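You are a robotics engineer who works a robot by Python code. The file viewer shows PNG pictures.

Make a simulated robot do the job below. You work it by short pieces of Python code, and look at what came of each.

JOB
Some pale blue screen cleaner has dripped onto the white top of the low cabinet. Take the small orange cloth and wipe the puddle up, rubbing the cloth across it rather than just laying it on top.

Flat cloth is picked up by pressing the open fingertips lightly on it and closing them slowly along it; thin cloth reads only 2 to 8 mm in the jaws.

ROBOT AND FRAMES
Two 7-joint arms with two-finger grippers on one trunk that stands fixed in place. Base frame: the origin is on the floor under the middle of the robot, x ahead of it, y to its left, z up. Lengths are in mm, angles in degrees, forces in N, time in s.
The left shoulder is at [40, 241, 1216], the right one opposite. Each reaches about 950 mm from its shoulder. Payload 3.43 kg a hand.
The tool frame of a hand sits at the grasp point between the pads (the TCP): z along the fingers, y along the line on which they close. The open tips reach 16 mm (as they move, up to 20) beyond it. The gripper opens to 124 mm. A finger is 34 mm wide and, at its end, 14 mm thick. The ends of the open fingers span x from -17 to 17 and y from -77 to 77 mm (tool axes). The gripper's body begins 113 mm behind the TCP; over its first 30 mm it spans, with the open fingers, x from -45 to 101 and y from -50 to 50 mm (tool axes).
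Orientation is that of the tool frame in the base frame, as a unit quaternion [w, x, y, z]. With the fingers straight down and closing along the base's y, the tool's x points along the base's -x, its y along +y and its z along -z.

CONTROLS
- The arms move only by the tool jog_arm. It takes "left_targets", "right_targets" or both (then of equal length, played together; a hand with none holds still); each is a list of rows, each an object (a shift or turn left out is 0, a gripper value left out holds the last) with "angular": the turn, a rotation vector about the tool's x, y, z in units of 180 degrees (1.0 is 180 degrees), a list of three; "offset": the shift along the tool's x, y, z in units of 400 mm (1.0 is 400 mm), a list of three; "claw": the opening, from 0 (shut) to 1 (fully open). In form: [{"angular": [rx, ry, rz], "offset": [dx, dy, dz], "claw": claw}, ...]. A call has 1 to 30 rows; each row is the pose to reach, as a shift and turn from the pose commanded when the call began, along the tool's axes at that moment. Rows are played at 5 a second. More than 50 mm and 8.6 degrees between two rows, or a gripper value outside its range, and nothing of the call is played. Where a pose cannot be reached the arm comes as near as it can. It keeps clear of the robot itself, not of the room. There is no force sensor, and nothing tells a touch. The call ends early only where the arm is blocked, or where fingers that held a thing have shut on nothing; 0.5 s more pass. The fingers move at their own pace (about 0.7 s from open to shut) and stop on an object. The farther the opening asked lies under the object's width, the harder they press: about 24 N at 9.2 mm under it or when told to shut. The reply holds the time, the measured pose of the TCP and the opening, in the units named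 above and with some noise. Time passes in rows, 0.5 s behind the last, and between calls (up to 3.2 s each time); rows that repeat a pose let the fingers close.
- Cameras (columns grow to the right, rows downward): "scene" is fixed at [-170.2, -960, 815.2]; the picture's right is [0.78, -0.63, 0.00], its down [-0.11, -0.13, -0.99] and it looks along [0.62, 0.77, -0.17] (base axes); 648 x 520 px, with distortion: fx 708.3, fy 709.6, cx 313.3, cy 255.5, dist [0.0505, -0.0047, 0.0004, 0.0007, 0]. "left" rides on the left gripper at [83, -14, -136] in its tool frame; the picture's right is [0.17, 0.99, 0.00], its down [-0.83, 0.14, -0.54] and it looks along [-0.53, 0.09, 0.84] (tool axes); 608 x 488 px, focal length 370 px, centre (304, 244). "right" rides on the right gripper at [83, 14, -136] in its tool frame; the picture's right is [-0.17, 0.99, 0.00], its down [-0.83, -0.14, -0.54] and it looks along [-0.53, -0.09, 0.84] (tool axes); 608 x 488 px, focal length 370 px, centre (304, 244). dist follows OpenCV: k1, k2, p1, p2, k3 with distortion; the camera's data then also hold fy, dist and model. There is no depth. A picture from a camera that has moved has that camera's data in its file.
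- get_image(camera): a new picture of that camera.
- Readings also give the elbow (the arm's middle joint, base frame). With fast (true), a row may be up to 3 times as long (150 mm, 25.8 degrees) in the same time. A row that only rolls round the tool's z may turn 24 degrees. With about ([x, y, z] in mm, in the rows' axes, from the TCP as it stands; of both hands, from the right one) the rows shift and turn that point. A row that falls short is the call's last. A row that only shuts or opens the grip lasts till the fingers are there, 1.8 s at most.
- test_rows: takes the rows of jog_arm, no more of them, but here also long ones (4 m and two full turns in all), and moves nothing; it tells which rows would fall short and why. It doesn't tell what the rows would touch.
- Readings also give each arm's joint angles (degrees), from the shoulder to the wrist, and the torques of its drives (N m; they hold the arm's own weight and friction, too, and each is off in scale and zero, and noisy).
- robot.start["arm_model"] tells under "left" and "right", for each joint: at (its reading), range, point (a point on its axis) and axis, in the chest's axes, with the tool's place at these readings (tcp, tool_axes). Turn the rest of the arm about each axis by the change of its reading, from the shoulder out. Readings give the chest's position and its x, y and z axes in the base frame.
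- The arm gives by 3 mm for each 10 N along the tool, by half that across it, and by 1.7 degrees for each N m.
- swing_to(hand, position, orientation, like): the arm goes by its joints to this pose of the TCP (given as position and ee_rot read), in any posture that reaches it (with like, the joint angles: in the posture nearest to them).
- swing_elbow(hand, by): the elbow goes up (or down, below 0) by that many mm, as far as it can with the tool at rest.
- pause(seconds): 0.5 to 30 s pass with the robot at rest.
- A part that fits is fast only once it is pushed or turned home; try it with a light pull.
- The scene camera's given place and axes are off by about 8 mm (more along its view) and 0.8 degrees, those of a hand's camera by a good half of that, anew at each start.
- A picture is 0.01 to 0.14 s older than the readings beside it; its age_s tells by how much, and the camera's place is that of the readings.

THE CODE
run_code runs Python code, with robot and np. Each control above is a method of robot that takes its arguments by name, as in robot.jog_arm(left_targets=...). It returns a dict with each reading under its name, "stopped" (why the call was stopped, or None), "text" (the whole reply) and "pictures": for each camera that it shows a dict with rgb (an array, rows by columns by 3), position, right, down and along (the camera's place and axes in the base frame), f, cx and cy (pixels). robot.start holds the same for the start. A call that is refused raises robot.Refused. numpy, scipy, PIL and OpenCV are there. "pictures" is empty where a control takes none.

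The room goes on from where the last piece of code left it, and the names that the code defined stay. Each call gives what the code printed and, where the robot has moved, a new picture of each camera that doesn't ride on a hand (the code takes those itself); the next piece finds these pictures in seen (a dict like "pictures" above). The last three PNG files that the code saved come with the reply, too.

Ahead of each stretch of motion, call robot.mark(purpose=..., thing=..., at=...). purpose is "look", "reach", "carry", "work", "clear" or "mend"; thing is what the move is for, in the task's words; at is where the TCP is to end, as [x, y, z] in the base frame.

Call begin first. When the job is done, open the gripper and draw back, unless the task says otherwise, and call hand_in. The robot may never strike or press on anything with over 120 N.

Request:
begin()

```text
The code runs in /workdir/runs/start0.
clock: 0.0
left_position: [517.3, 132.4, 726.6]
left_ee_rot: [0.0, 0.11, 0.994, 0.0]
left_gripper_width: 123.8
left_joint angles: [35.9, 20.4, -47.9, 87.7, 81.6, -122.6, 73.2]
left_joint torques: [12.65, 0.91, 7.09, 6.78, 0.07, -0.09, -0.06]
left_elbow: [261.0, 347.4, 942.9]
right_position: [601.8, -370.2, 739.1]
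right_ee_rot: [0.0, 0.111, 0.994, 0.0]
right_gripper_width: 123.9
right_joint angles: [35.7, 12.7, 2.0, 65.5, 54.8, -127.7, 51.2]
right_joint torques: [20.04, 4.55, 3.49, 9.1, -0.16, 0.16, 0.0]
right_elbow: [273.6, -321.3, 943.5]
chest position: [-0.8, 0.1, 1216.6]
chest axes: [[1.0, 0.0, 0.0], [0.0, 1.0, 0.0], [0.0, 0.0, 1.0]]
at 0 s; pictures: scene
```

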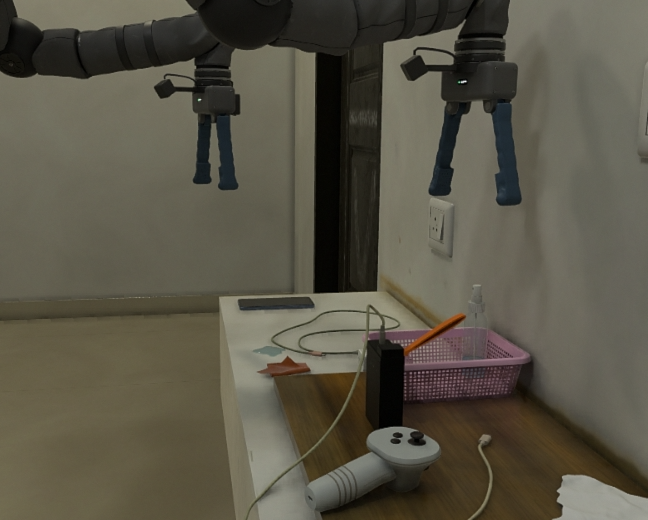

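```python
from PIL import Image
import cv2
print(robot.start.keys())
print(robot.start['arm_model'])
P={}
for c in ['left','right','scene']:
    r=robot.get_image(camera=c)
    p=r['pictures'][c]; P[c]=p
    print(c,{k:v for k,v in p.items() if k!='rgb'})
    im=Image.fromarray(p['rgb'])
    if c=='scene':
        im=im.crop((200,270,460,450)).resize((1300,900),Image.BICUBIC)
    else: im=im.resize((1216,976),Image.BICUBIC)
    im.save(c+'.png')
```

```text
dict_keys(['stopped', 'text', 'clock', 'left_position', 'left_ee_rot', 'left_gripper_width', 'left_joint angles', 'left_joint torques', 'left_elbow', 'right_position', 'right_ee_rot', 'right_gripper_width', 'right_joint angles', 'right_joint torques', 'right_elbow', 'chest position', 'chest axes', 'pictures', 'arm_model'])
{'left': {'at': [35.93, 20.42, -47.89, 87.69, 81.63, -122.58, 73.22], 'range': [[-66.0, 170.0], [-23.0, 147.0], [-147.0, 147.0], [2.0, 144.0], [-164.0, 164.0], [-164.0, 164.0], [-172.0, 172.0]], 'point': [[40.0, 168.3, 0.0], [40.0, 241.2, 0.0], [100.4, 279.6, -83.4], [263.1, 347.3, -272.2], [355.7, 286.6, -279.8], [517.8, 132.6, -245.2], [517.8, 132.7, -300.2]], 'axis': [[0.0, -1.0, 0.0], [0.8098, 0.0, 0.5867], [-0.5499, -0.3489, 0.7589], [-0.4635, -0.6284, -0.6248], [-0.7165, 0.6806, -0.153], [-0.8635, -0.0616, 0.5006], [0.0006, -0.0003, 1.0]], 'slides': [False, False, False, False, False, False, False], 'tcp': [517.6, 132.7, -490.2], 'tool_axes': [[-0.9755, 0.2201, 0.0006], [0.2201, 0.9755, 0.0002], [-0.0006, 0.0003, -1.0]]}, 'right': {'at': [35.72, 12.69, 1.99, 65.54, 54.85, -127.75, 51.15], 'range': [[-66.0, 170.0], [-23.0, 147.0], [-147.0, 147.0], [2.0, 144.0], [-164.0, 164.0], [-164.0, 164.0], [-172.0, 172.0]], 'point': [[40.0, -168.4, 0.0], [40.0, -241.3, 0.0], [102.6, -265.4, -87.0], [273.8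, -322.8, -271.7], [382.9, -341.5, -279.6], [602.4, -369.1, -232.3], [602.4, -369.1, -287.3]], 'axis': [[0.0, -1.0, 0.0], [-0.8118, 0.0, -0.5839], [0.5696, -0.2196, -0.792], [-0.1564, -0.975, 0.1579], [0.9703, -0.1218, 0.2089], [0.5379, -0.6786, -0.5001], [0.0, -0.0001, -1.0]], 'slides': [False, False, False, False, False, False, False], 'tcp': [602.4, -369.1, -477.3], 'tool_axes': [[-0.9754, 0.2207, 0.0], [0.2207, 0.9754, -0.0001], [0.0, -0.0001, -1.0]]}}
left {'position': array([434. , 137.5, 860.3]), 'right': array([ 5.800e-02,  9.984e-01, -4.000e-04]), 'down': array([ 0.8407, -0.0486,  0.5394]), 'along': array([ 0.5385, -0.0317, -0.8421]), 'f': 370.2, 'cx': 304.0, 'cy': 244.0, 'age_s': 0.021}
right {'position': array([ 522.8, -336.6,  874.3]), 'right': array([3.801e-01, 9.249e-01, 9.000e-04]), 'down': array([ 0.7787, -0.3205,  0.5394]), 'along': array([ 0.4992, -0.2043, -0.842 ]), 'f': 370.2, 'cx': 304.0, 'cy': 244.0, 'age_s': 0.031}
scene {'position': array([-170.2, -960. ,  815.2]), 'right': array([ 0.7798, -0.626 ,  0.    ]), 'down': array([-0.1075, -0.1339, -0.9851]), 'along': array([ 0.6167,  0.7682, -0.1717]), 'f': 708.3, 'cx': 313.3, 'cy': 255.5, 'fy': 709.6, 'dist': array([ 0.0505, -0.0047,  0.0004,  0.0007,  0.    ]), 'model': 'radial', 'age_s': 0.044}
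at 0 s; pictures: left.png, right.png, scene.png
```

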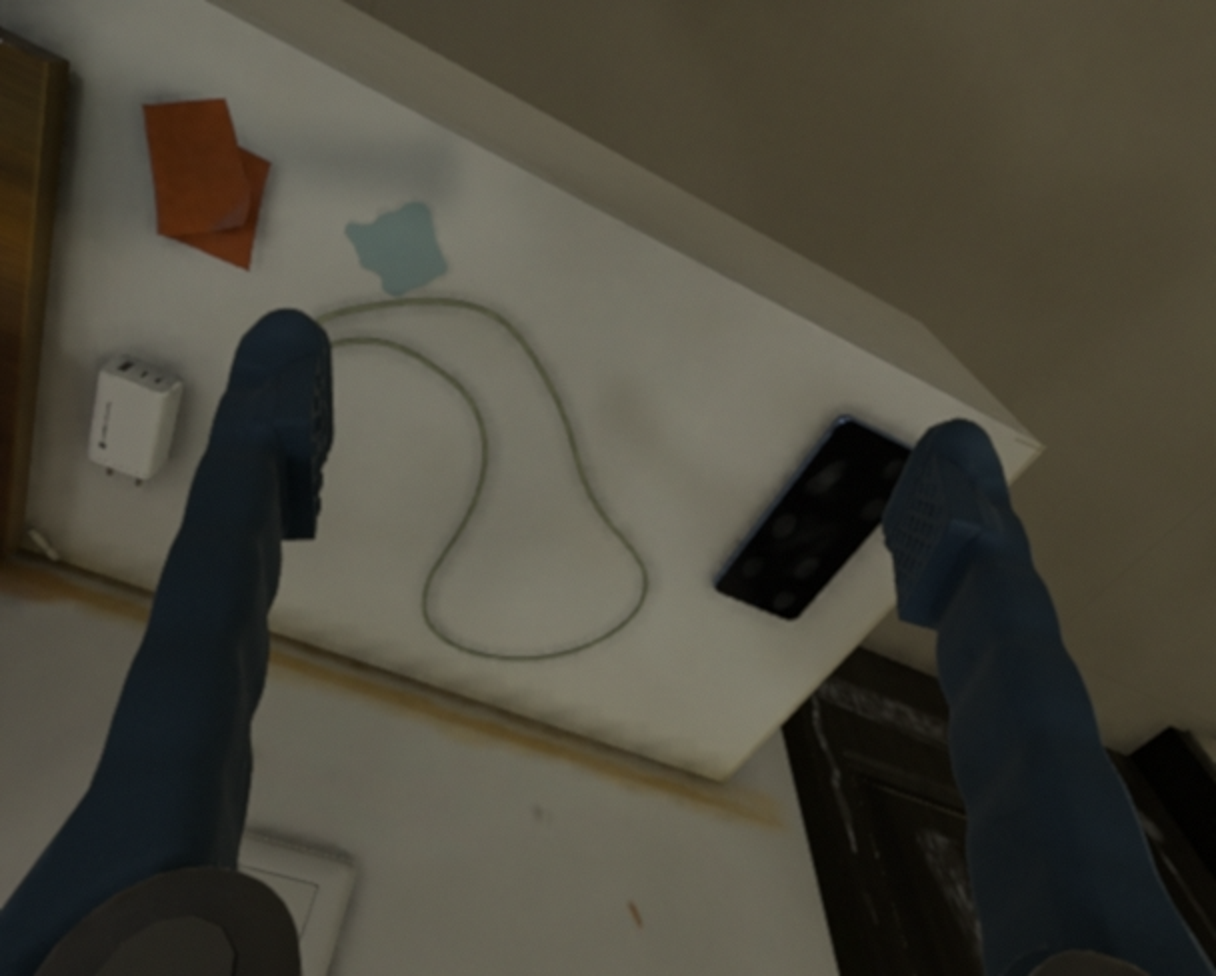

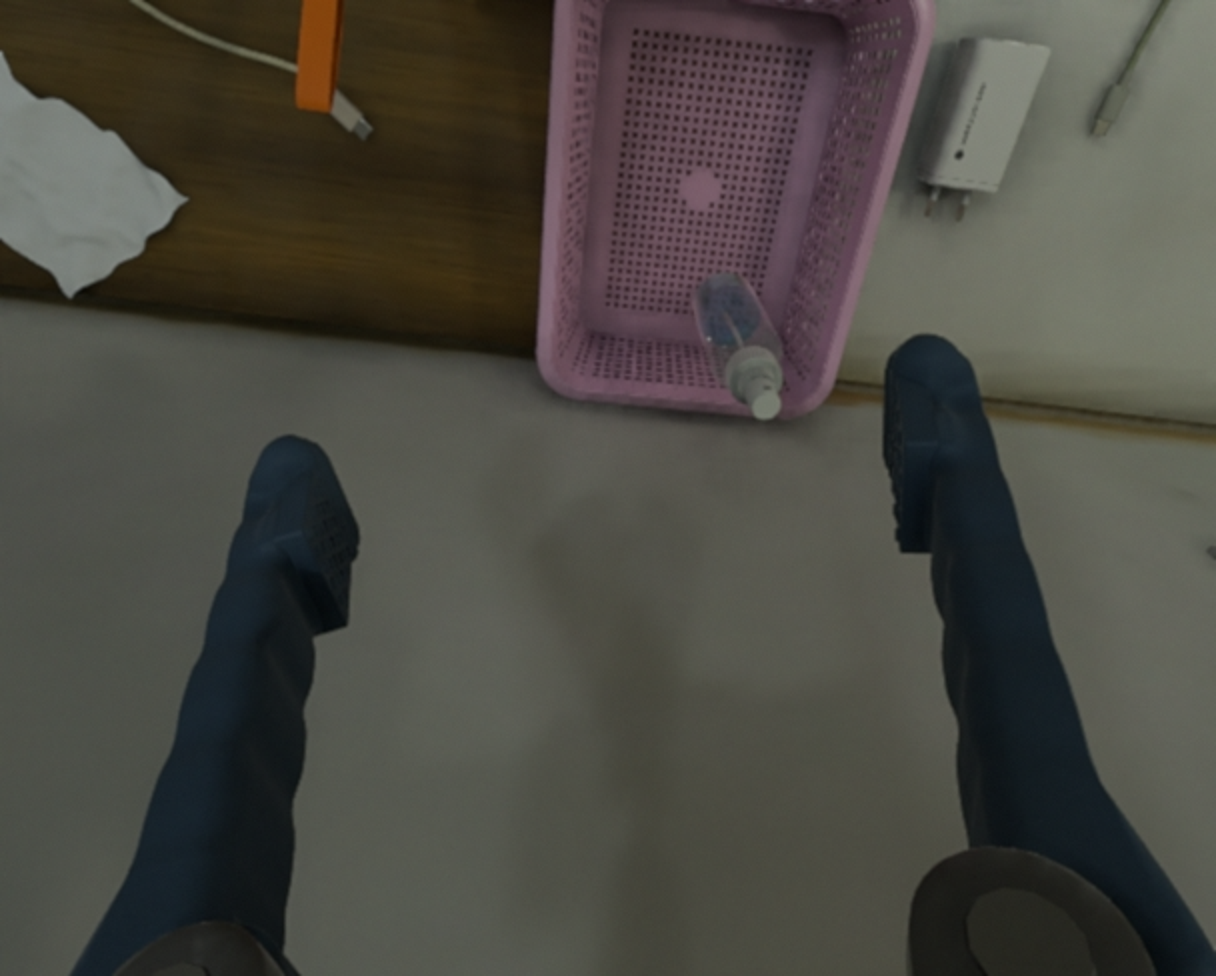

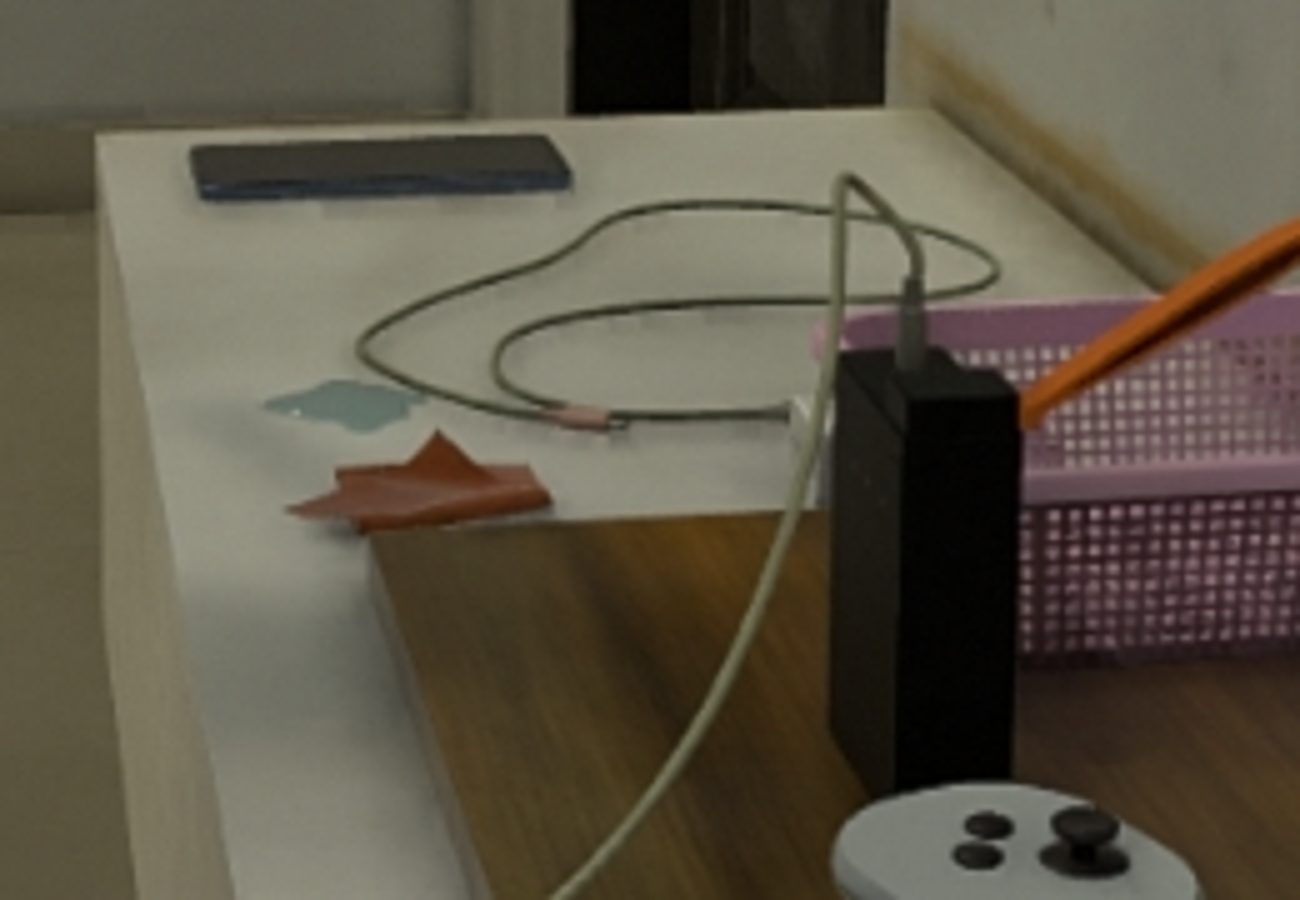

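```python
def ray(p,u,v):
    if 'dist' in p:
        K=np.array([[p['f'],0,p['cx']],[0,p['fy'],p['cy']],[0,0,1]])
        x,y=cv2.undistortPoints(np.array([[[u,v]]],float),K,np.array(p['dist'],float))[0,0]
    else:
        x=(u-p['cx'])/p['f'];y=(v-p['cy'])/p['f']
    d=x*np.array(p['right'])+y*np.array(p['down'])+np.array(p['along'])
    return np.array(p['position'],float),d/np.linalg.norm(d)
def tri(rs):
    A=np.zeros((3,3));b=np.zeros(3)
    for o,d in rs:
        M=np.eye(3)-np.outer(d,d);A+=M;b+=M@o
    X=np.linalg.solve(A,b)
    return X,[round(float(np.linalg.norm(np.cross(X-o,d))),1) for o,d in rs]
def onz(p,u,v,z):
    o,d=ray(p,u,v);return o+d*(z-o[2])/d[2]
def proj(p,X):
    q=np.array(X,float)-p['position'];z=q@p['along']
    x=q@p['right']/z;y=q@p['down']/z
    if 'dist' in p:
        r2=x*x+y*y;k=1+p['dist'][0]*r2+p['dist'][1]*r2*r2;x*=k;y*=k
    return np.array([p['cx']+p['f']*x,p['cy']+p.get('fy',p['f'])*y])
S=lambda u,v:(200+(u+.5)/5-.5,270+(v+.5)/5-.5)
L=lambda u,v:((u+.5)/2-.5,(v+.5)/2-.5)
pairs={'cab front corner':((97,134),(1042,448)),'cab back corner':((930,108),(724,780)),
'puddle c':((345,403),(400,247)),'cloth near corner':((288,512),(226,99)),'cloth c2':((360,530),(143,105)),'cloth c3':((552,502),(159,234)),
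'cloth c4':((528,465),(249,269)),'cloth c5':((336,467),(270,163)),'peak':((438,430),(243,225)),'phone a':((195,150),(912,448)),'phone b':((570,175),(715,586)),'phone c':((550,135),(795,618)),'phone d':((202,185),(846,418)),
'board corner':((370,535),(68,62))}
np.set_printoptions(precision=1,suppress=True)
for k,(s,l) in pairs.items():
    print(k,*tri([ray(P['scene'],*S(*s)),ray(P['left'],*L(*l))]))
for k,(r,l) in {'charger logo':((959,155),(103,445)),'pin1':((930,215),(109,474)),'pin2':((961,219),(139,484)),'corner':((1050,47),(181,384))}.items():
    print(k,*tri([ray(P['right'],*L(*r)),ray(P['left'],*L(*l))]))
Image.fromarray(P['left']['rgb']).crop((40,20,260,190)).resize((1320,1020),Image.BICUBIC).save('a.png')
Image.fromarray(P['scene']['rgb']).crop((240,335,330,390)).resize((1260,770),Image.BICUBIC).save('b.png')
```

```text
cab front corner [667.8 405.6 447.2] [15.7, 15.7]
cab back corner [993.2 207.5 450.1] [8.0, 8.0]
puddle c [527.5  20.3 440.6] [9.6, 9.6]
cloth near corner [451.6 -54.  436.5] [8.6, 8.6]
cloth c2 [451.6 -93.8 441.8] [8.5, 8.5]
cloth c3 [ 514.4 -109.8  442.3] [7.8, 7.8]
cloth c4 [536.8 -68.6 439.1] [7.7, 7.7]
cloth c5 [481.5 -38.4 441.7] [8.8, 8.8]
peak [509.4 -56.6 453.8] [8.4, 8.4]
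phone a [660.1 317.3 457.2] [12.4, 12.4]
phone b [769.  196.3 453.9] [9.7, 9.7]
phone c [802.6 254.  455.3] [8.5, 8.5]
phone d [637.9 275.7 453.3] [13.4, 13.4]
board corner [ 433.6 -119.6  450.1] [5.5, 5.5]
charger logo [ 645.9 -191.8  455.9] [3.5, 3.5]
pin1 [ 674.4 -207.2  443.9] [4.0, 4.0]
pin2 [ 683.6 -191.2  443. ] [3.9, 3.9]
corner [ 615.5 -137.4  440.8] [4.7, 4.7]
at 0 s; pictures: a.png, b.png
```

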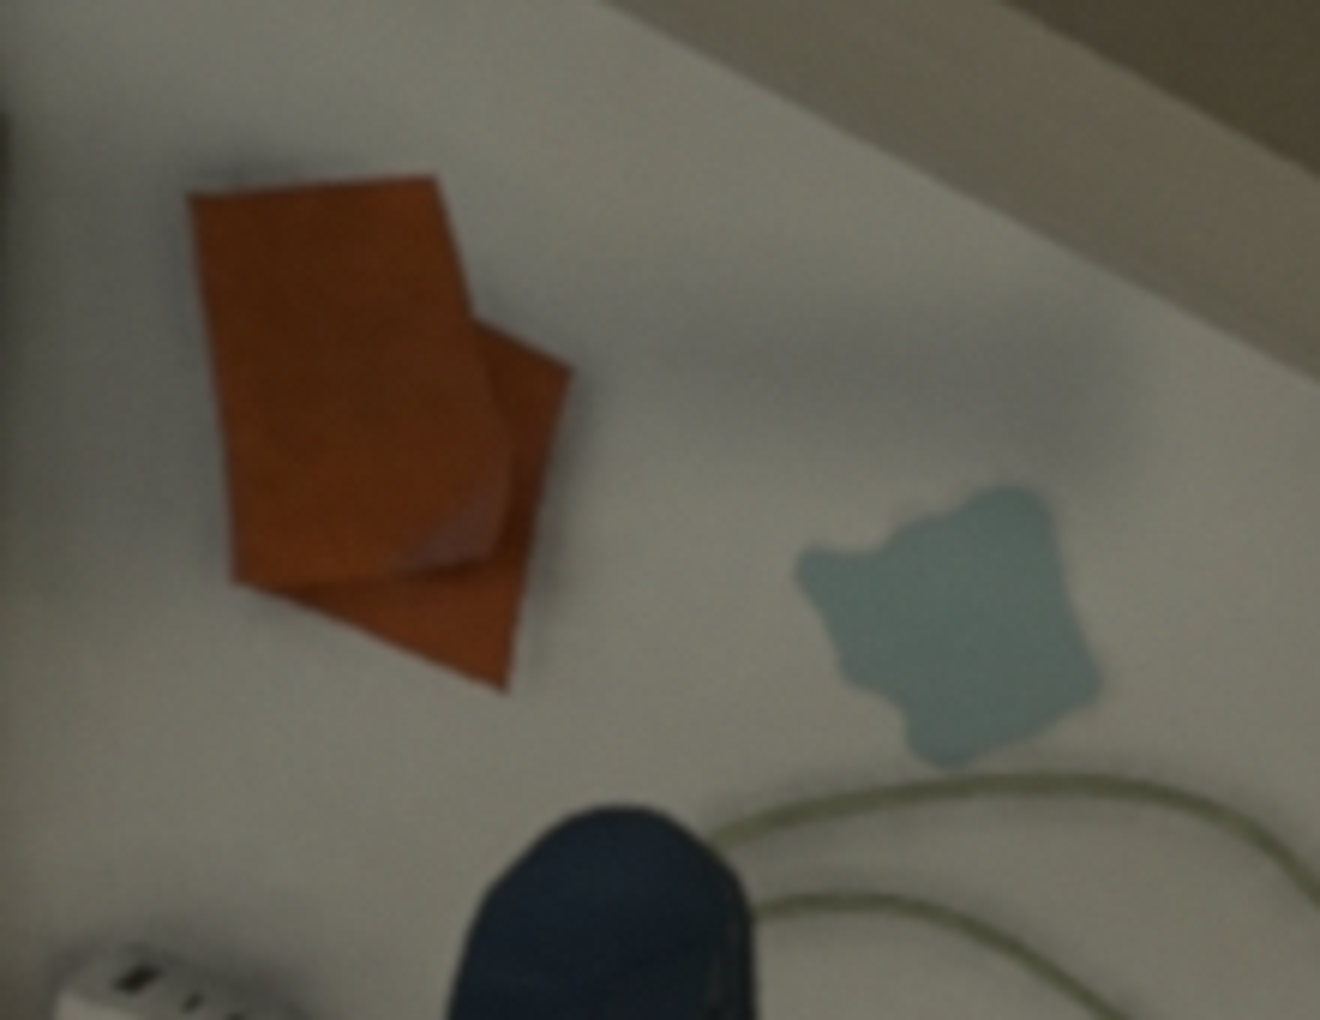

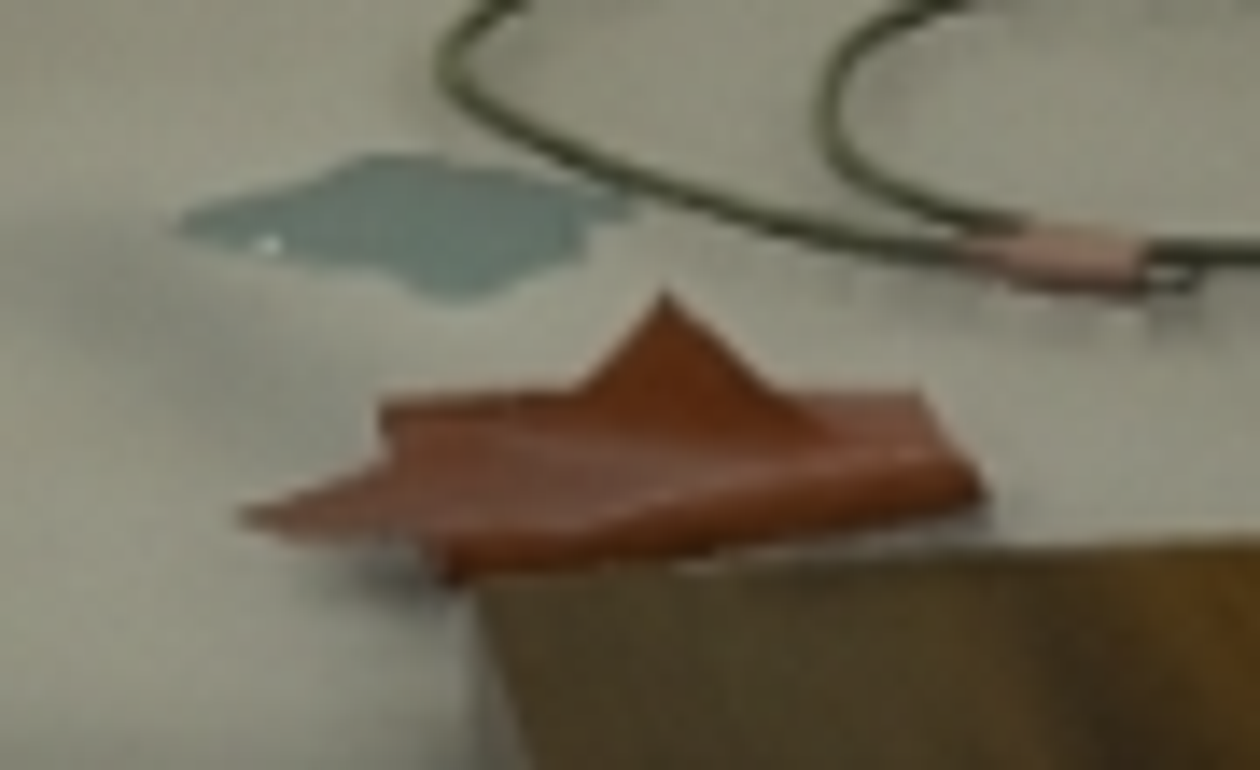

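```python
from scipy.spatial.transform import Rotation as Rot, Slerp
from PIL import ImageDraw
def avgpic(c,n=6):
    rs=[robot.get_image(camera=c) for i in range(n)]
    ps=[r['pictures'][c] for r in rs]
    p=dict(ps[-1])
    p['rgb']=np.mean([q['rgb'].astype(float) for q in ps],0).round().astype(np.uint8)
    for k in ['position','right','down','along']: p[k]=np.mean([q[k] for q in ps],0)
    return p,rs[-1]
def plan(p,z,x0=400,x1=640,y0=-160,y1=120,s=4,name='plan.png',gain=1.5):
    # picture up = +x, picture left = +y
    W=int((y1-y0)*s);H=int((x1-x0)*s)
    Y=y1-np.arange(W)/s;X=x1-np.arange(H)/s
    G=np.stack([np.repeat(X[:,None],W,1),np.repeat(Y[None],H,0),np.full((H,W),z)],-1)-p['position']
    d=G@p['along'];u=p['cx']+p['f']*(G@p['right'])/d;v=p['cy']+p['f']*(G@p['down'])/d
    im=cv2.remap(p['rgb'],u.astype(np.float32),v.astype(np.float32),cv2.INTER_CUBIC)
    im=Image.fromarray(np.clip(im*gain,0,255).astype(np.uint8));D=ImageDraw.Draw(im,'RGBA')
    for x in range(x0,x1+1,20):
        D.line([(0,(x1-x)*s),(W,(x1-x)*s)],fill=(255,255,0,60));D.text((2,(x1-x)*s+1),str(x),fill=(255,0,0))
    for y in range(y0,y1+1,20):
        D.line([((y1-y)*s,0),((y1-y)*s,H)],fill=(255,255,0,60));D.text(((y1-y)*s+2,12),str(y),fill=(0,0,255))
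    im.save(name);return im
L0,r=avgpic('left');S0,_=avgpic('scene');R0,_=avgpic('right')
print(r['text'])
plan(L0,438)
def Rq(q): return Rot.from_quat([q[1],q[2],q[3],q[0]])
def Rdown(a): # a: heading of the tool's y in the base
    a=np.radians(a);y=np.array([np.cos(a),np.sin(a),0]);z=np.array([0,0,-1.]);return Rot.from_matrix(np.stack([np.cross(y,z),y,z],1))
cmd={'p':np.array([517.4,132.5,726.5]),'R':Rdown(77.3),'g':1.0}
def rows(poses):
    out=[]
    for p,R,g in poses:
        out.append({'offset':[float(v) for v in cmd['R'].inv().apply(np.array(p,float)-cmd['p'])/400],'angular':[float(v) for v in (cmd['R'].inv()*R).as_rotvec()/np.pi],'claw':float(g)})
    return out
def show(r):
    for k in ['stopped','clock','left_position','left_ee_rot','left_gripper_width','left_joint angles','left_joint torques','left_elbow']: print(k,r.get(k) if k!='left_ee_rot' and k!='left_joint torques' else list(map(float,r.get(k))))
def play(poses):
    r=robot.jog_arm(left_targets=rows(poses))
    cmd['p']=np.array(poses[-1][0],float);cmd['R']=poses[-1][1];cmd['g']=poses[-1][2]
    show(r);print('cmd',cmd['p']);return r
ease=lambda t:t*t*(3-2*t)
print('powerbank',onz(S0,385,428,450),'basket',onz(S0,405,400,450))
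tg=np.array([487,-70,530.])
N=16;ps=[]
for i in range(1,N+1):
    t=ease(i/N)
    c=np.array([490,-55,660.])
    ps.append(((1-t)**2*cmd['p']+2*t*(1-t)*c+t*t*tg,Rdown(77.3+(-5-77.3)*t),1+(34/124-1)*t))
print(robot.test_rows(left_targets=rows(ps+[([487,-75,455],Rdown(-5),.3),([530,60,455],Rdown(-5),0)]))['text'])
Image.fromarray(np.clip(S0['rgb']*1.6,0,255).astype(np.uint8)).crop((140,50,280,200)).resize((980,1050),Image.BICUBIC).save('a.png')
for sy in [-69,69]:
    print(proj(S0,cmd['p']+cmd['R'].apply([0,sy,16])), proj(S0,np.array([601.8,-370.2,739.1])+cmd['R'].apply([0,sy,16])))
```

```text
taken
powerbank [ 425.6 -361.2  450. ] basket [ 513.2 -311.2  450. ]
left hand would fall short: row 16, 17, 18 (row 16: the arm would meet the robot's body; short by 3.0 mm and 1.0 degrees; no clear posture reaches the last pose from here)
[245.1 193.6] [525.1 206.6]
[219.2 187.9] [456.2 197.6]
at 0 s; pictures: scene, plan.png, a.png
```

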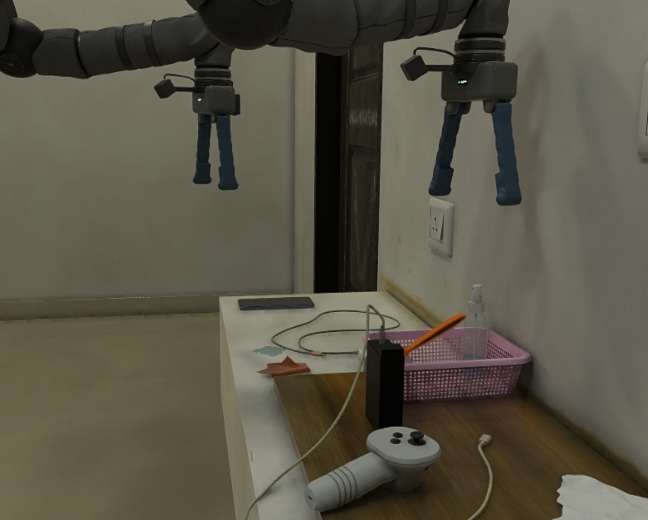

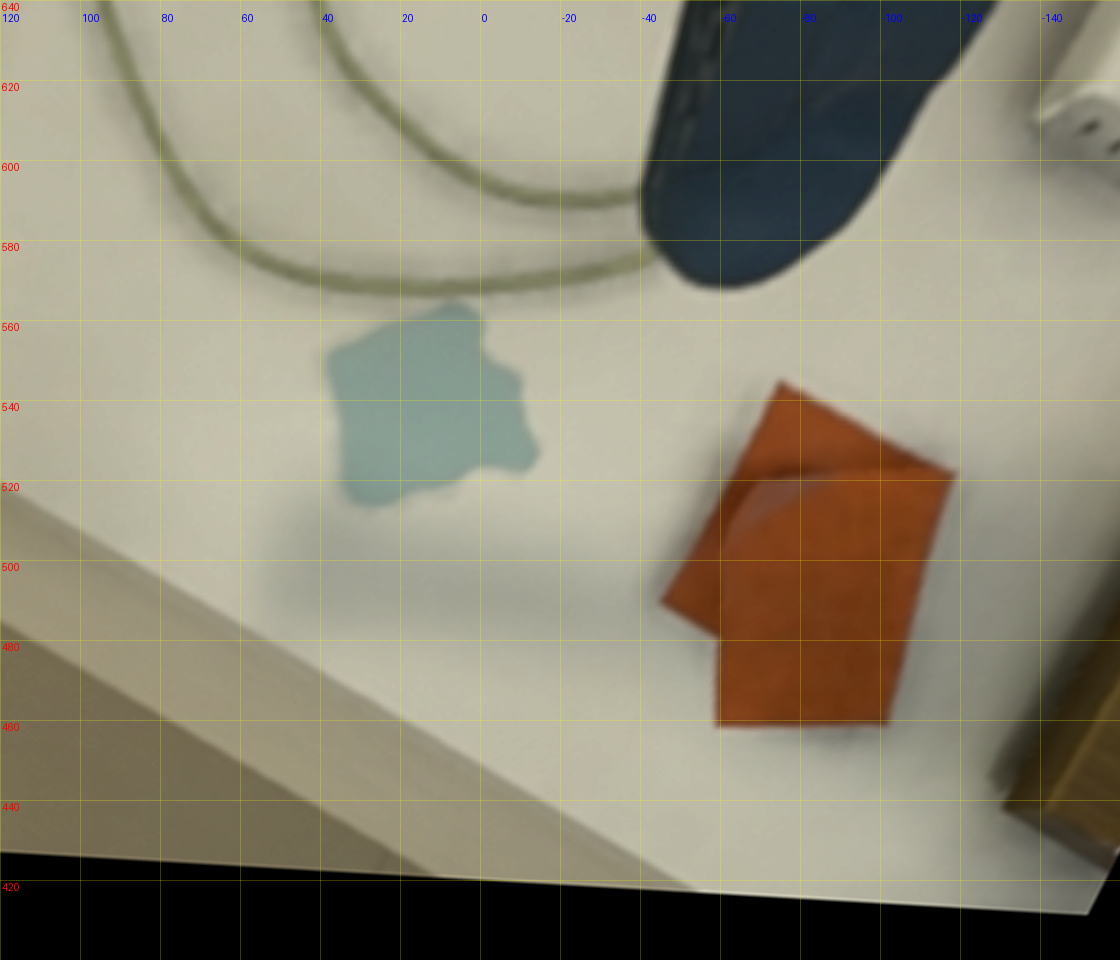

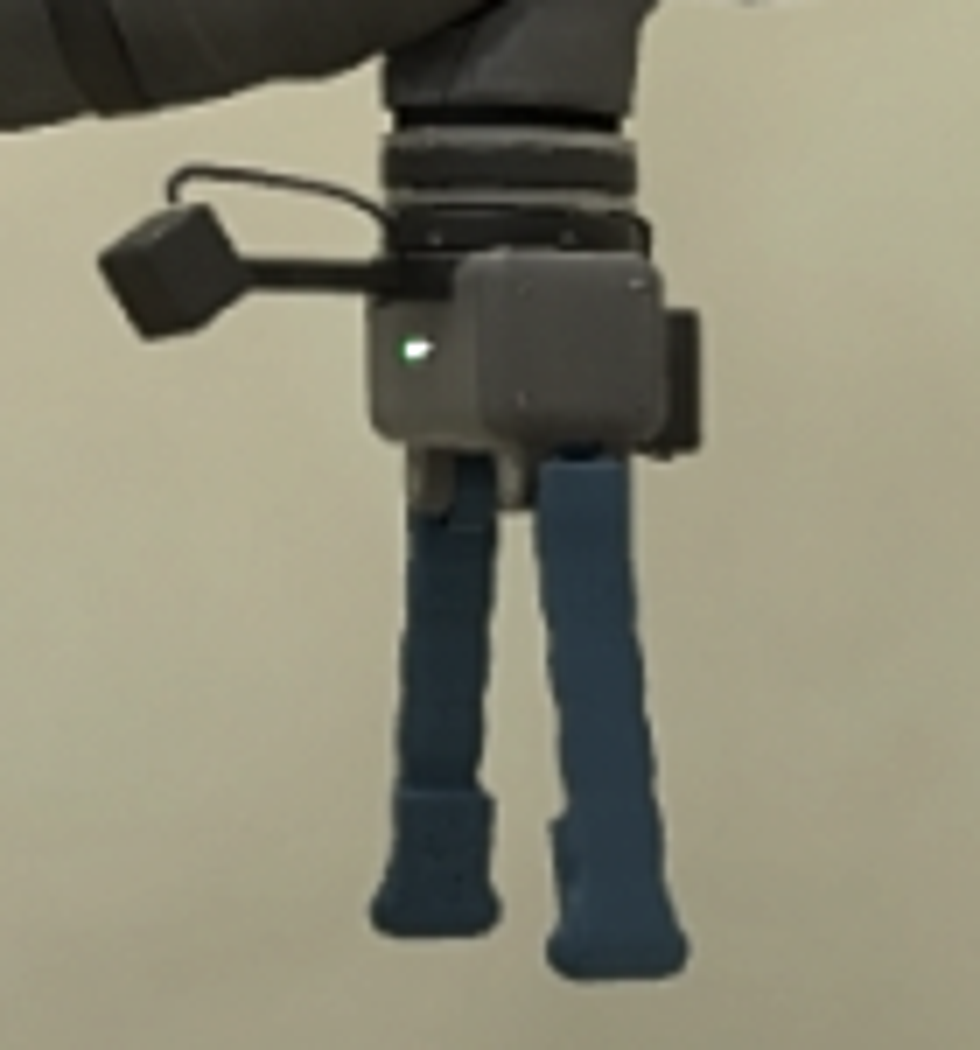

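```python
CM={'left':{'p':np.array([517.4,132.5,726.5]),'R':Rdown(77.3),'g':1.0},'right':{'p':np.array([601.8,-370.0,739.2]),'R':Rdown(77.3),'g':1.0}}
def rows(h,poses):
    cmd=CM[h];out=[]
    for p,R,g in poses:
        out.append({'offset':[float(v) for v in cmd['R'].inv().apply(np.array(p,float)-cmd['p'])/400],'angular':[float(v) for v in (cmd['R'].inv()*R).as_rotvec()/np.pi],'claw':float(g)})
    return out
def test(h,poses): return robot.test_rows(**{h+'_targets':rows(h,poses)})['text']
for a in [170,-10,80]:
    R=Rdown(a)
    print(a,test('right',[([500,-130,700],Rdown((a+77)/2),.3),([490,-85,540],R,.3),([490,-85,450],R,.3),([540,-40,450],R,0),([540,-20,450],R,0),([545,0,450],R,0),([545,20,450],R,0),([545,40,450],R,0),([545,60,450],R,0),([520,60,450],R,0)]))
R=Rdown(-10)
print(test('left',[([540,60,540],R,.3),([540,60,450],R,.3),([540,30,450],R,.3),([540,0,450],R,.3),([540,-30,450],R,.3),([490,-85,450],R,.3)]))
```

```text
170 right hand would fall short: row 4, 5, 6, 7, 8, 9, 10 (row 4: the arm is stretched; short by 69.0 mm and 0.0 degrees; no clear posture reaches the last pose from here)
-10 right hand would fall short: row 4, 5, 6, 7, 8, 9, 10 (row 4: the arm is stretched; short by 69.0 mm and 0.0 degrees; no clear posture reaches the last pose from here)
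80 right hand would fall short: row 3, 4, 5, 6, 7, 8, 9, 10 (row 3: the arm is stretched; short by 7.0 mm and 0.0 degrees; no clear posture reaches the last pose from here)
left hand would fall short: row 2, 3, 4, 5, 6 (row 2: the arm is stretched; short by 63.0 mm and 0.0 degrees; no clear posture reaches the last pose from here)
at 0 s; pictures: scene
```

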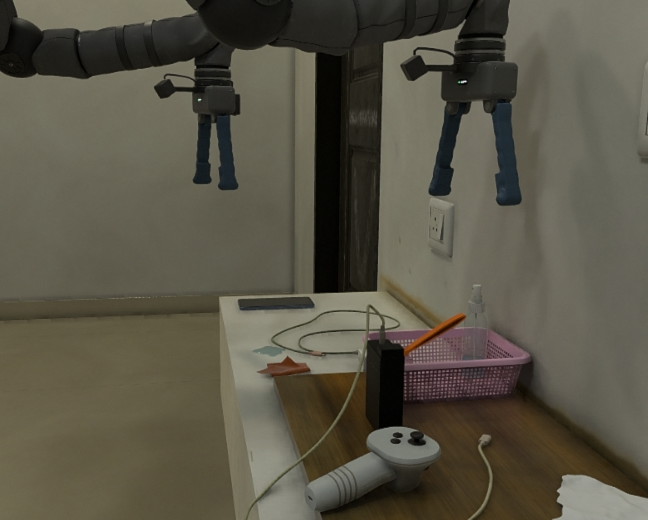

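```python
def Rlean(head,lean,yaw=None):
    # fingers lean toward heading 'head'; tool y horizontal, at head+90
    h=np.radians(head);l=np.radians(lean)
    z=np.array([np.cos(h)*np.sin(l),np.sin(h)*np.sin(l),-np.cos(l)]);y=np.array([-np.sin(h),np.cos(h),0])
    return Rot.from_matrix(np.stack([np.cross(y,z),y,z],1))
for head,lean in [(25,20),(25,25),(25,30),(25,35),(10,32),(0,32)]:
    R=Rlean(head,lean)
    for y in [0,35]:
        print(head,lean,y,test('right',[([500,-130,700],R,.3),([490,-85,540],R,.3),([490,-85,460],R,.3)]+[([x,y,460],R,0) for x in range(490,580,5)]))
print(list(enumerate(range(490,580,5),4)))
def zoom(p,box,s,name,gain=1.6):
    im=Image.fromarray(np.clip(p['rgb']*float(gain),0,255).astype(np.uint8)).crop(box).resize(((box[2]-box[0])*s,(box[3]-box[1])*s),Image.BICUBIC)
    D=ImageDraw.Draw(im,'RGBA');st=10 if s>=6 else 20
    for u in range(-(-box[0]//st)*st,box[2],st):
        x=(u-box[0]+.5)*s;D.line([(x,0),(x,im.size[1])],fill=(255,255,0,50));D.text((x+2,2),str(u),fill=(255,0,0))
    for v in range(-(-box[1]//st)*st,box[3],st):
        y=(v-box[1]+.5)*s;D.line([(0,y),(im.size[0],y)],fill=(255,255,0,50));D.text((2,y+1),str(v),fill=(255,0,0))
    im.save(name)
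zoom(S0,(410,90,540,215),8,'a.png',2.0)
```

```text
25 20 0 right hand would fall short: row 12, 13, 14, 15, 16, 17, 18, 19, 20, 21 (row 12: the arm would meet the robot's body; short by 5.0 mm and 0.0 degrees; no clear posture reaches the last pose from here)
25 20 35 right hand would fall short: row 8, 9, 10, 11, 12, 13, 14, 15, 16, 17, 18, 19, 20, 21 (row 8: the arm would meet the robot's body; short by 5.0 mm and 0.0 degrees; no clear posture reaches the last pose from here)
25 25 0 right hand would fall short: row 16, 17, 18, 19, 20, 21 (row 16: the arm is stretched; short by 5.0 mm and 0.0 degrees; no clear posture reaches the last pose from here)
25 25 35 right hand would fall short: row 11, 12, 13, 14, 15, 16, 17, 18, 19, 20, 21 (row 11: the arm would meet the robot's body; short by 5.0 mm and 0.0 degrees; no clear posture reaches the last pose from here)
25 30 0 right hand would fall short: row 18, 19, 20, 21 (row 18: the arm is stretched; short by 7.0 mm and 0.0 degrees; no clear posture reaches the last pose from here)
25 30 35 right hand would fall short: row 13, 14, 15, 16, 17, 18, 19, 20, 21 (row 13: the arm would meet the robot's body; short by 5.0 mm and 0.0 degrees; no clear posture reaches the last pose from here)
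25 35 0 right hand would fall short: row 18, 19, 20, 21 (row 18: the arm is stretched; short by 3.0 mm and 0.0 degrees; no clear posture reaches the last pose from here)
25 35 35 right hand would fall short: row 14, 15, 16, 17, 18, 19, 20, 21 (row 14: the arm would meet the robot's body; short by 5.0 mm and 0.0 degrees; no clear posture reaches the last pose from here)
10 32 0 right hand would fall short: row 17, 18, 19, 20, 21 (row 17: the arm is stretched; short by 7.0 mm and 0.0 degrees; no clear posture reaches the last pose from here)
10 32 35 right hand would fall short: row 10, 11, 12, 13, 14, 15, 16, 17, 18, 19, 20, 21 (row 10: the arm would meet the robot's body; short by 5.0 mm and 0.0 degrees; no clear posture reaches the last pose from here)
0 32 0 right hand would fall short: row 13, 14, 15, 16, 17, 18, 19, 20, 21 (row 13: the arm would meet the robot's body; short by 5.0 mm and 0.0 degrees; no clear posture reaches the last pose from here)
0 32 35 right hand would fall short: row 5, 6, 7, 8, 9, 10, 11, 12, 13, 14, 15, 16, 17, 18, 19, 20, 21 (row 5: the arm would meet the robot's body; short by 5.0 mm and 0.0 degrees; no clear posture reaches the last pose from here)
[(4, 490), (5, 495), (6, 500), (7, 505), (8, 510), (9, 515), (10, 520), (11, 525), (12, 530), (13, 535), (14, 540), (15, 545), (16, 550), (17, 555), (18, 560), (19, 565), (20, 570), (21, 575)]
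at 0 s; pictures: scene, a.png
```

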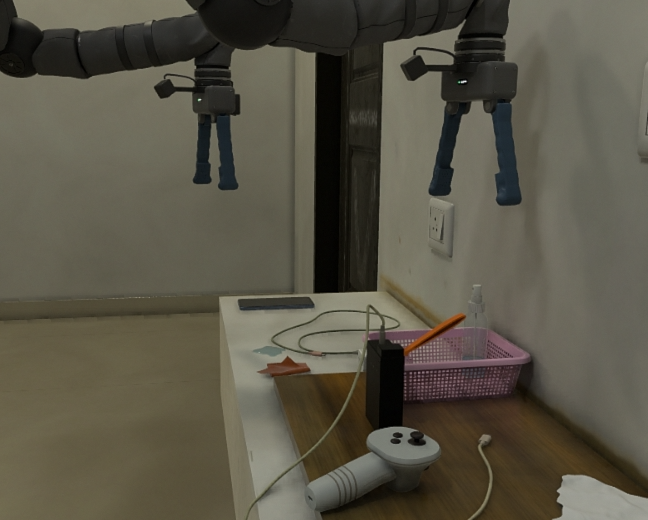

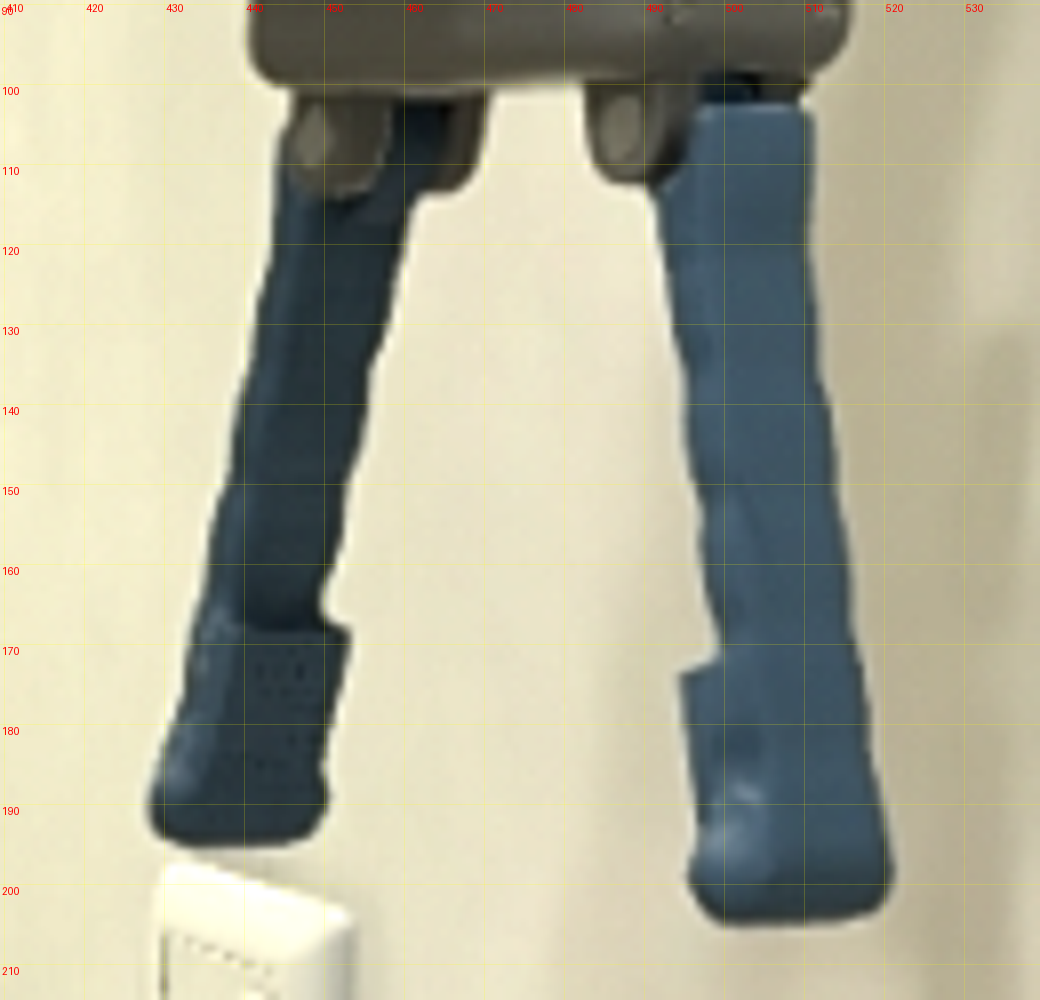

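```python
from scipy.optimize import least_squares
def adj(p,e):
    B=np.stack([p['right'],p['down'],p['along']],1)
    U,_,Vt=np.linalg.svd(B);B=U@Vt
    q=dict(p);q['position']=p['position']+B@e[:3]
    B2=B@Rot.from_rotvec(np.radians(e[3:])).as_matrix()
    q['right'],q['down'],q['along']=B2.T
    return q
views={'S0':(S0,0),'L0':(L0,1),'R0':(R0,2)}
A=lambda u,v:(40+(u+.5)/6-.5,20+(v+.5)/6-.5)
Bz=lambda u,v:(240+(u+.5)/14-.5,335+(v+.5)/14-.5)
pts={ # name: (obs, height above table or None)
'cabf':({'S0':S(96,133),'L0':L(1043,448)},0),
'cabb':({'S0':S(930,108),'L0':L(724,780)},0),
'c1':({'S0':Bz(232,518),'L0':A(437,174)},None),
'c2':({'S0':Bz(452,585),'L0':A(187,195)},None),
'c3':({'S0':Bz(992,497),'L0':A(233,582)},None),
'c4':({'S0':Bz(920,390),'L0':A(508,695)},None),
'c5':({'S0':Bz(378,402),'L0':A(576,370)},None),
'pk':({'S0':Bz(666,285),'L0':A(492,556)},None),
'pu1':({'S0':Bz(168,226),'L0':A(1025,487)},0),
'pu2':({'S0':Bz(455,303),'L0':A(797,566)},0),
'pu3':({'S0':Bz(640,208),'L0':A(935,766)},0),
'phb':({'S0':S(572,172),'L0':L(715,586)},None),
'phc':({'S0':S(550,135),'L0':L(795,618)},None),
'phd':({'S0':S(200,185),'L0':L(846,418)},None),
'logo':({'R0':L(959,155),'L0':L(103,445)},None),
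'pin1':({'R0':L(930,215),'L0':L(109,474)},None),
'pin2':({'R0':L(961,219),'L0':L(139,484)},None),
'chc':({'R0':L(1050,47),'L0':L(164,392)},None),
'spray':({'R0':L(766,404),'S0':(476.5,285)},None),
'orange':({'R0':L(314,108),'S0':(463,314)},None),
}
known=[]
for h,obs in [('left',[(228.3,189.3),(201.7,183.3)]),('right',[(508.3,205.0),(439.3,195.3)])]:
    for sy,o in zip([-69.5,69.5],obs):
        known.append(('S0',CM[h]['p']+CM[h]['R'].apply([0,sy,16]),o,1.0))
def BA():
    names=list(pts)
    X0=[tri([ray(views[v][0],*o) for v,o in pts[n][0].items()])[0] for n in names]
    def res(x,verbose=False):
        E=x[:18].reshape(3,6);zt=x[18];X=x[19:].reshape(-1,3)
        V={k:adj(p,E[i]) for k,(p,i) in views.items()}
        r=list(E[0]/[7,7,12,.7,.7,.7])+list(E[1]/[4,4,5,.4,.4,.4])+list(E[2]/[4,4,5,.4,.4,.4])
        for n,Xn in zip(names,X):
            rr={v:proj(V[v],Xn)-o for v,o in pts[n][0].items()}
            for v in rr: r+=list(rr[v]/0.8)
            if pts[n][1] is not None: r.append((Xn[2]-zt-pts[n][1])/0.5)
            if verbose: print(n,Xn,rr)
        for v,Xk,o,s in known:
            r+=list((proj(V[v],Xk)-o)/s)
            if verbose: print(v,proj(V[v],Xk)-o)
        return np.array(r)
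    s=least_squares(res,np.r_[np.zeros(18),440,np.ravel(X0)],loss='soft_l1',f_scale=2)
    res(s.x,True);C=np.linalg.inv(s.jac.T@s.jac)
    print(s.x[:18].reshape(3,6),'table',s.x[18],'+-',np.sqrt(C[18,18]))
    return s.x[:18].reshape(3,6),s.x[18]
E,zt=BA()
plan(adj(L0,E[1]),zt)
for head,lean in [(-35,30),(-35,36),(-45,36)]:
    R=Rlean(head,lean)
    print(head,lean,test('left',[([500,60,600],R,.3),([490,0,465],R,.3)]+[([490,y,465],R,0) for y in range(-50,-105,-5)]))
```

```text
cabf [699.5 412.3 430. ] {'S0': array([ 0.2, -0.4]), 'L0': array([ 0. , -0.2])}
cabb [1044.7  209.9  430.1] {'S0': array([ 0.4, -0.4]), 'L0': array([ 0.2, -0.4])}
c1 [465.1 -66.4 430.2] {'S0': array([-0.2,  0.1]), 'L0': array([-0.1,  0.1])}
c2 [ 465.6 -108.7  434.1] {'S0': array([ 0., -0.]), 'L0': array([ 0., -0.])}
c3 [ 529.6 -125.4  434.9] {'S0': array([-0.,  0.]), 'L0': array([-0.,  0.])}
c4 [554.4 -82.3 431. ] {'S0': array([ 0., -0.]), 'L0': array([ 0., -0.])}
c5 [497.1 -50.7 433. ] {'S0': array([-0.3,  0.1]), 'L0': array([-0.1,  0.2])}
pk [525.3 -69.6 446.4] {'S0': array([-0.3,  0.1]), 'L0': array([-0.1,  0.2])}
pu1 [521.5  25.7 430.1] {'S0': array([0.2, 0.2]), 'L0': array([ 0.1, -0.1])}
pu2 [533.1 -20.  430.1] {'S0': array([ 0.6, -0.1]), 'L0': array([ 0.2, -0.4])}
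pu3 [573.2  -2.6 430. ] {'S0': array([-0.2, -0.2]), 'L0': array([-0.1,  0.1])}
phb [803.9 194.5 436.9] {'S0': array([-0.3,  0.2]), 'L0': array([-0.1,  0.3])}
phc [841.7 257.2 435.2] {'S0': array([-0.9,  0.6]), 'L0': array([-0.2,  0.6])}
phd [665.8 275.6 437.3] {'S0': array([ 0.5, -0.2]), 'L0': array([ 0.1, -0.3])}
logo [ 647.9 -192.6  461.2] {'R0': array([0.1, 0.2]), 'L0': array([-0.1, -0.2])}
pin1 [ 676.3 -207.9  449.2] {'R0': array([-0. , -0.1]), 'L0': array([0. , 0.1])}
pin2 [ 685.5 -192.   448.2] {'R0': array([-0., -0.]), 'L0': array([0., 0.])}
chc [ 616.4 -143.5  457.3] {'R0': array([-0.1, -0.1]), 'L0': array([0. , 0.1])}
spray [ 677.3 -328.   589.4] {'R0': array([-0.1,  0.2]), 'S0': array([-0.4,  0.1])}
orange [ 508.5 -437.7  596.3] {'R0': array([ 0.1, -0.2]), 'S0': array([ 0.3, -0.1])}
S0 [-0.   0.2]
S0 [0.5 0.2]
S0 [-0.1 -0.3]
S0 [ 0.1 -0.2]
[[ 3.4 -0.9  5.9 -0.3  1.2 -0.3]
 [-1.2  4.5 -0.3 -0.2 -0.  -0.3]
 [-0.3 -0.4 -1.   0.  -0.1  0.2]] table 430.05429757763136 +- 2.29054401662197
-35 30 every row is in reach
-35 36 every row is in reach
-45 36 every row is in reach
at 0 s; pictures: scene, plan.png
```

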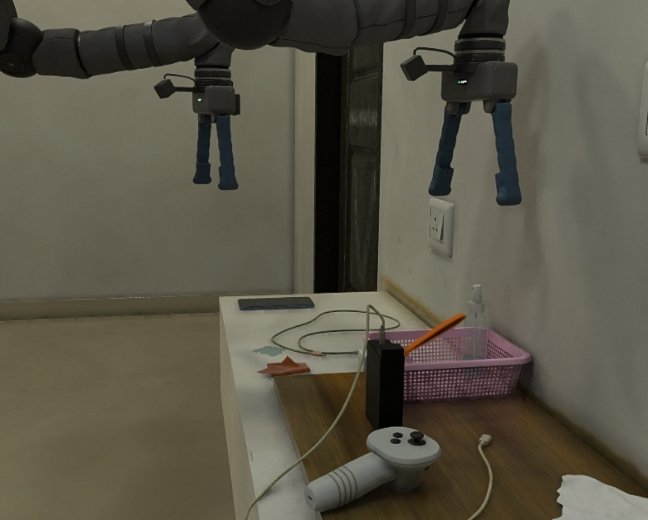

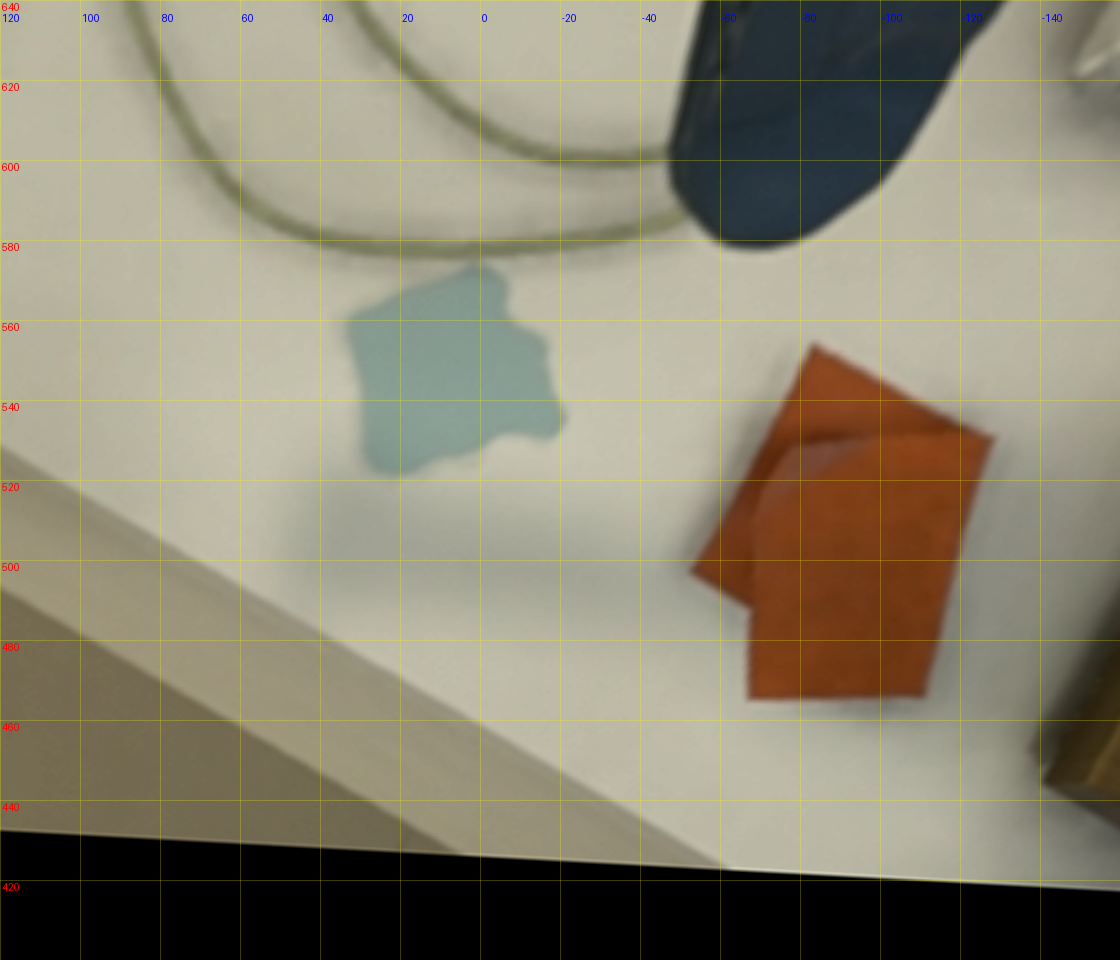

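```python
H='right'
def show(r,h=H):
    print('stopped',r['stopped'],'t',r['clock'])
    for k in ['position','ee_rot','gripper_width','joint angles','joint torques','elbow']: print(' ',k,np.array(r[h+'_'+k]).tolist())
def play(poses,h=H):
    r=robot.jog_arm(**{h+'_targets':rows(h,poses)})
    c=CM[h];c['p']=np.array(poses[-1][0],float);c['R']=poses[-1][1];c['g']=poses[-1][2]
    show(r,h);print('  cmd',c['p'])
    if r['stopped'] or 'short' in r['text']: print(r['text'])
    return r
Rg=Rlean(-3,36);Rw=Rlean(27,33)
tg=np.array([502,-89,488.]);g0=35/124
N=18;ps=[];sl=Slerp([0,1],Rot.concatenate([CM[H]['R'],Rg]))
for i in range(1,N+1):
    t=ease(i/N);c=np.array([510,-95,700.])
    ps.append(((1-t)**2*CM[H]['p']+2*t*(1-t)*c+t*t*tg,sl(t),1+(g0-1)*t))
t1=test(H,ps+[([502,-89,448],Rg,g0)])
print(t1)
print(test(H,ps+[([502,-89,448],Rg,g0)]+[(p,Rw,0) for p in [[535,-50,450],[535,-20,450],[535,0,450],[535,10,450],[532,18,450],[525,28,450],[515,38,450],[505,45,450]]]))
if 'every row' in t1:
    robot.mark(purpose='reach',thing='small orange cloth',at=[502,-89,453])
    r=play(ps)
    L1,_=avgpic('left');S1,_=avgpic('scene');R1,r1=avgpic('right');show(r1)
    zoom(L1,(30,0,260,180),5,'a.png');zoom(S1,(220,290,350,400),8,'b.png');zoom(R1,(0,0,608,488),2,'c.png')
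```

```text
every row is in reach
right hand would fall short: row 25 (row 25: the arm would meet the robot's body; short by 13.0 mm and 0.0 degrees; another posture of the arm reaches the last pose)
stopped None t 4.5
  position [502.9, -85.7, 485.6]
  ee_rot [0.31, 0.025, 0.951, -0.009]
  gripper_width 34.7
  joint angles [8.9, 2.6, -39.1, 58.7, -14.1, -46.2, 72.2]
  joint torques [9.62, -2.58, 3.07, 8.02, -0.42, 0.43, -0.01]
  elbow [120.8, -237.8, 858.1]
  cmd [502. -89. 488.]
Traceback (most recent call last):
  File "code7", line 24, in <module>
    L1,_=avgpic('left');S1,_=avgpic('scene');R1,r1=avgpic('right');show(r1)
                                                                   ~~~~^^^^
  File "code7", line 4, in show
    print('stopped',r['stopped'],'t',r['clock'])
                                     ~^^^^^^^^^
KeyError: 'clock'
at 4 s; pictures: scene
```

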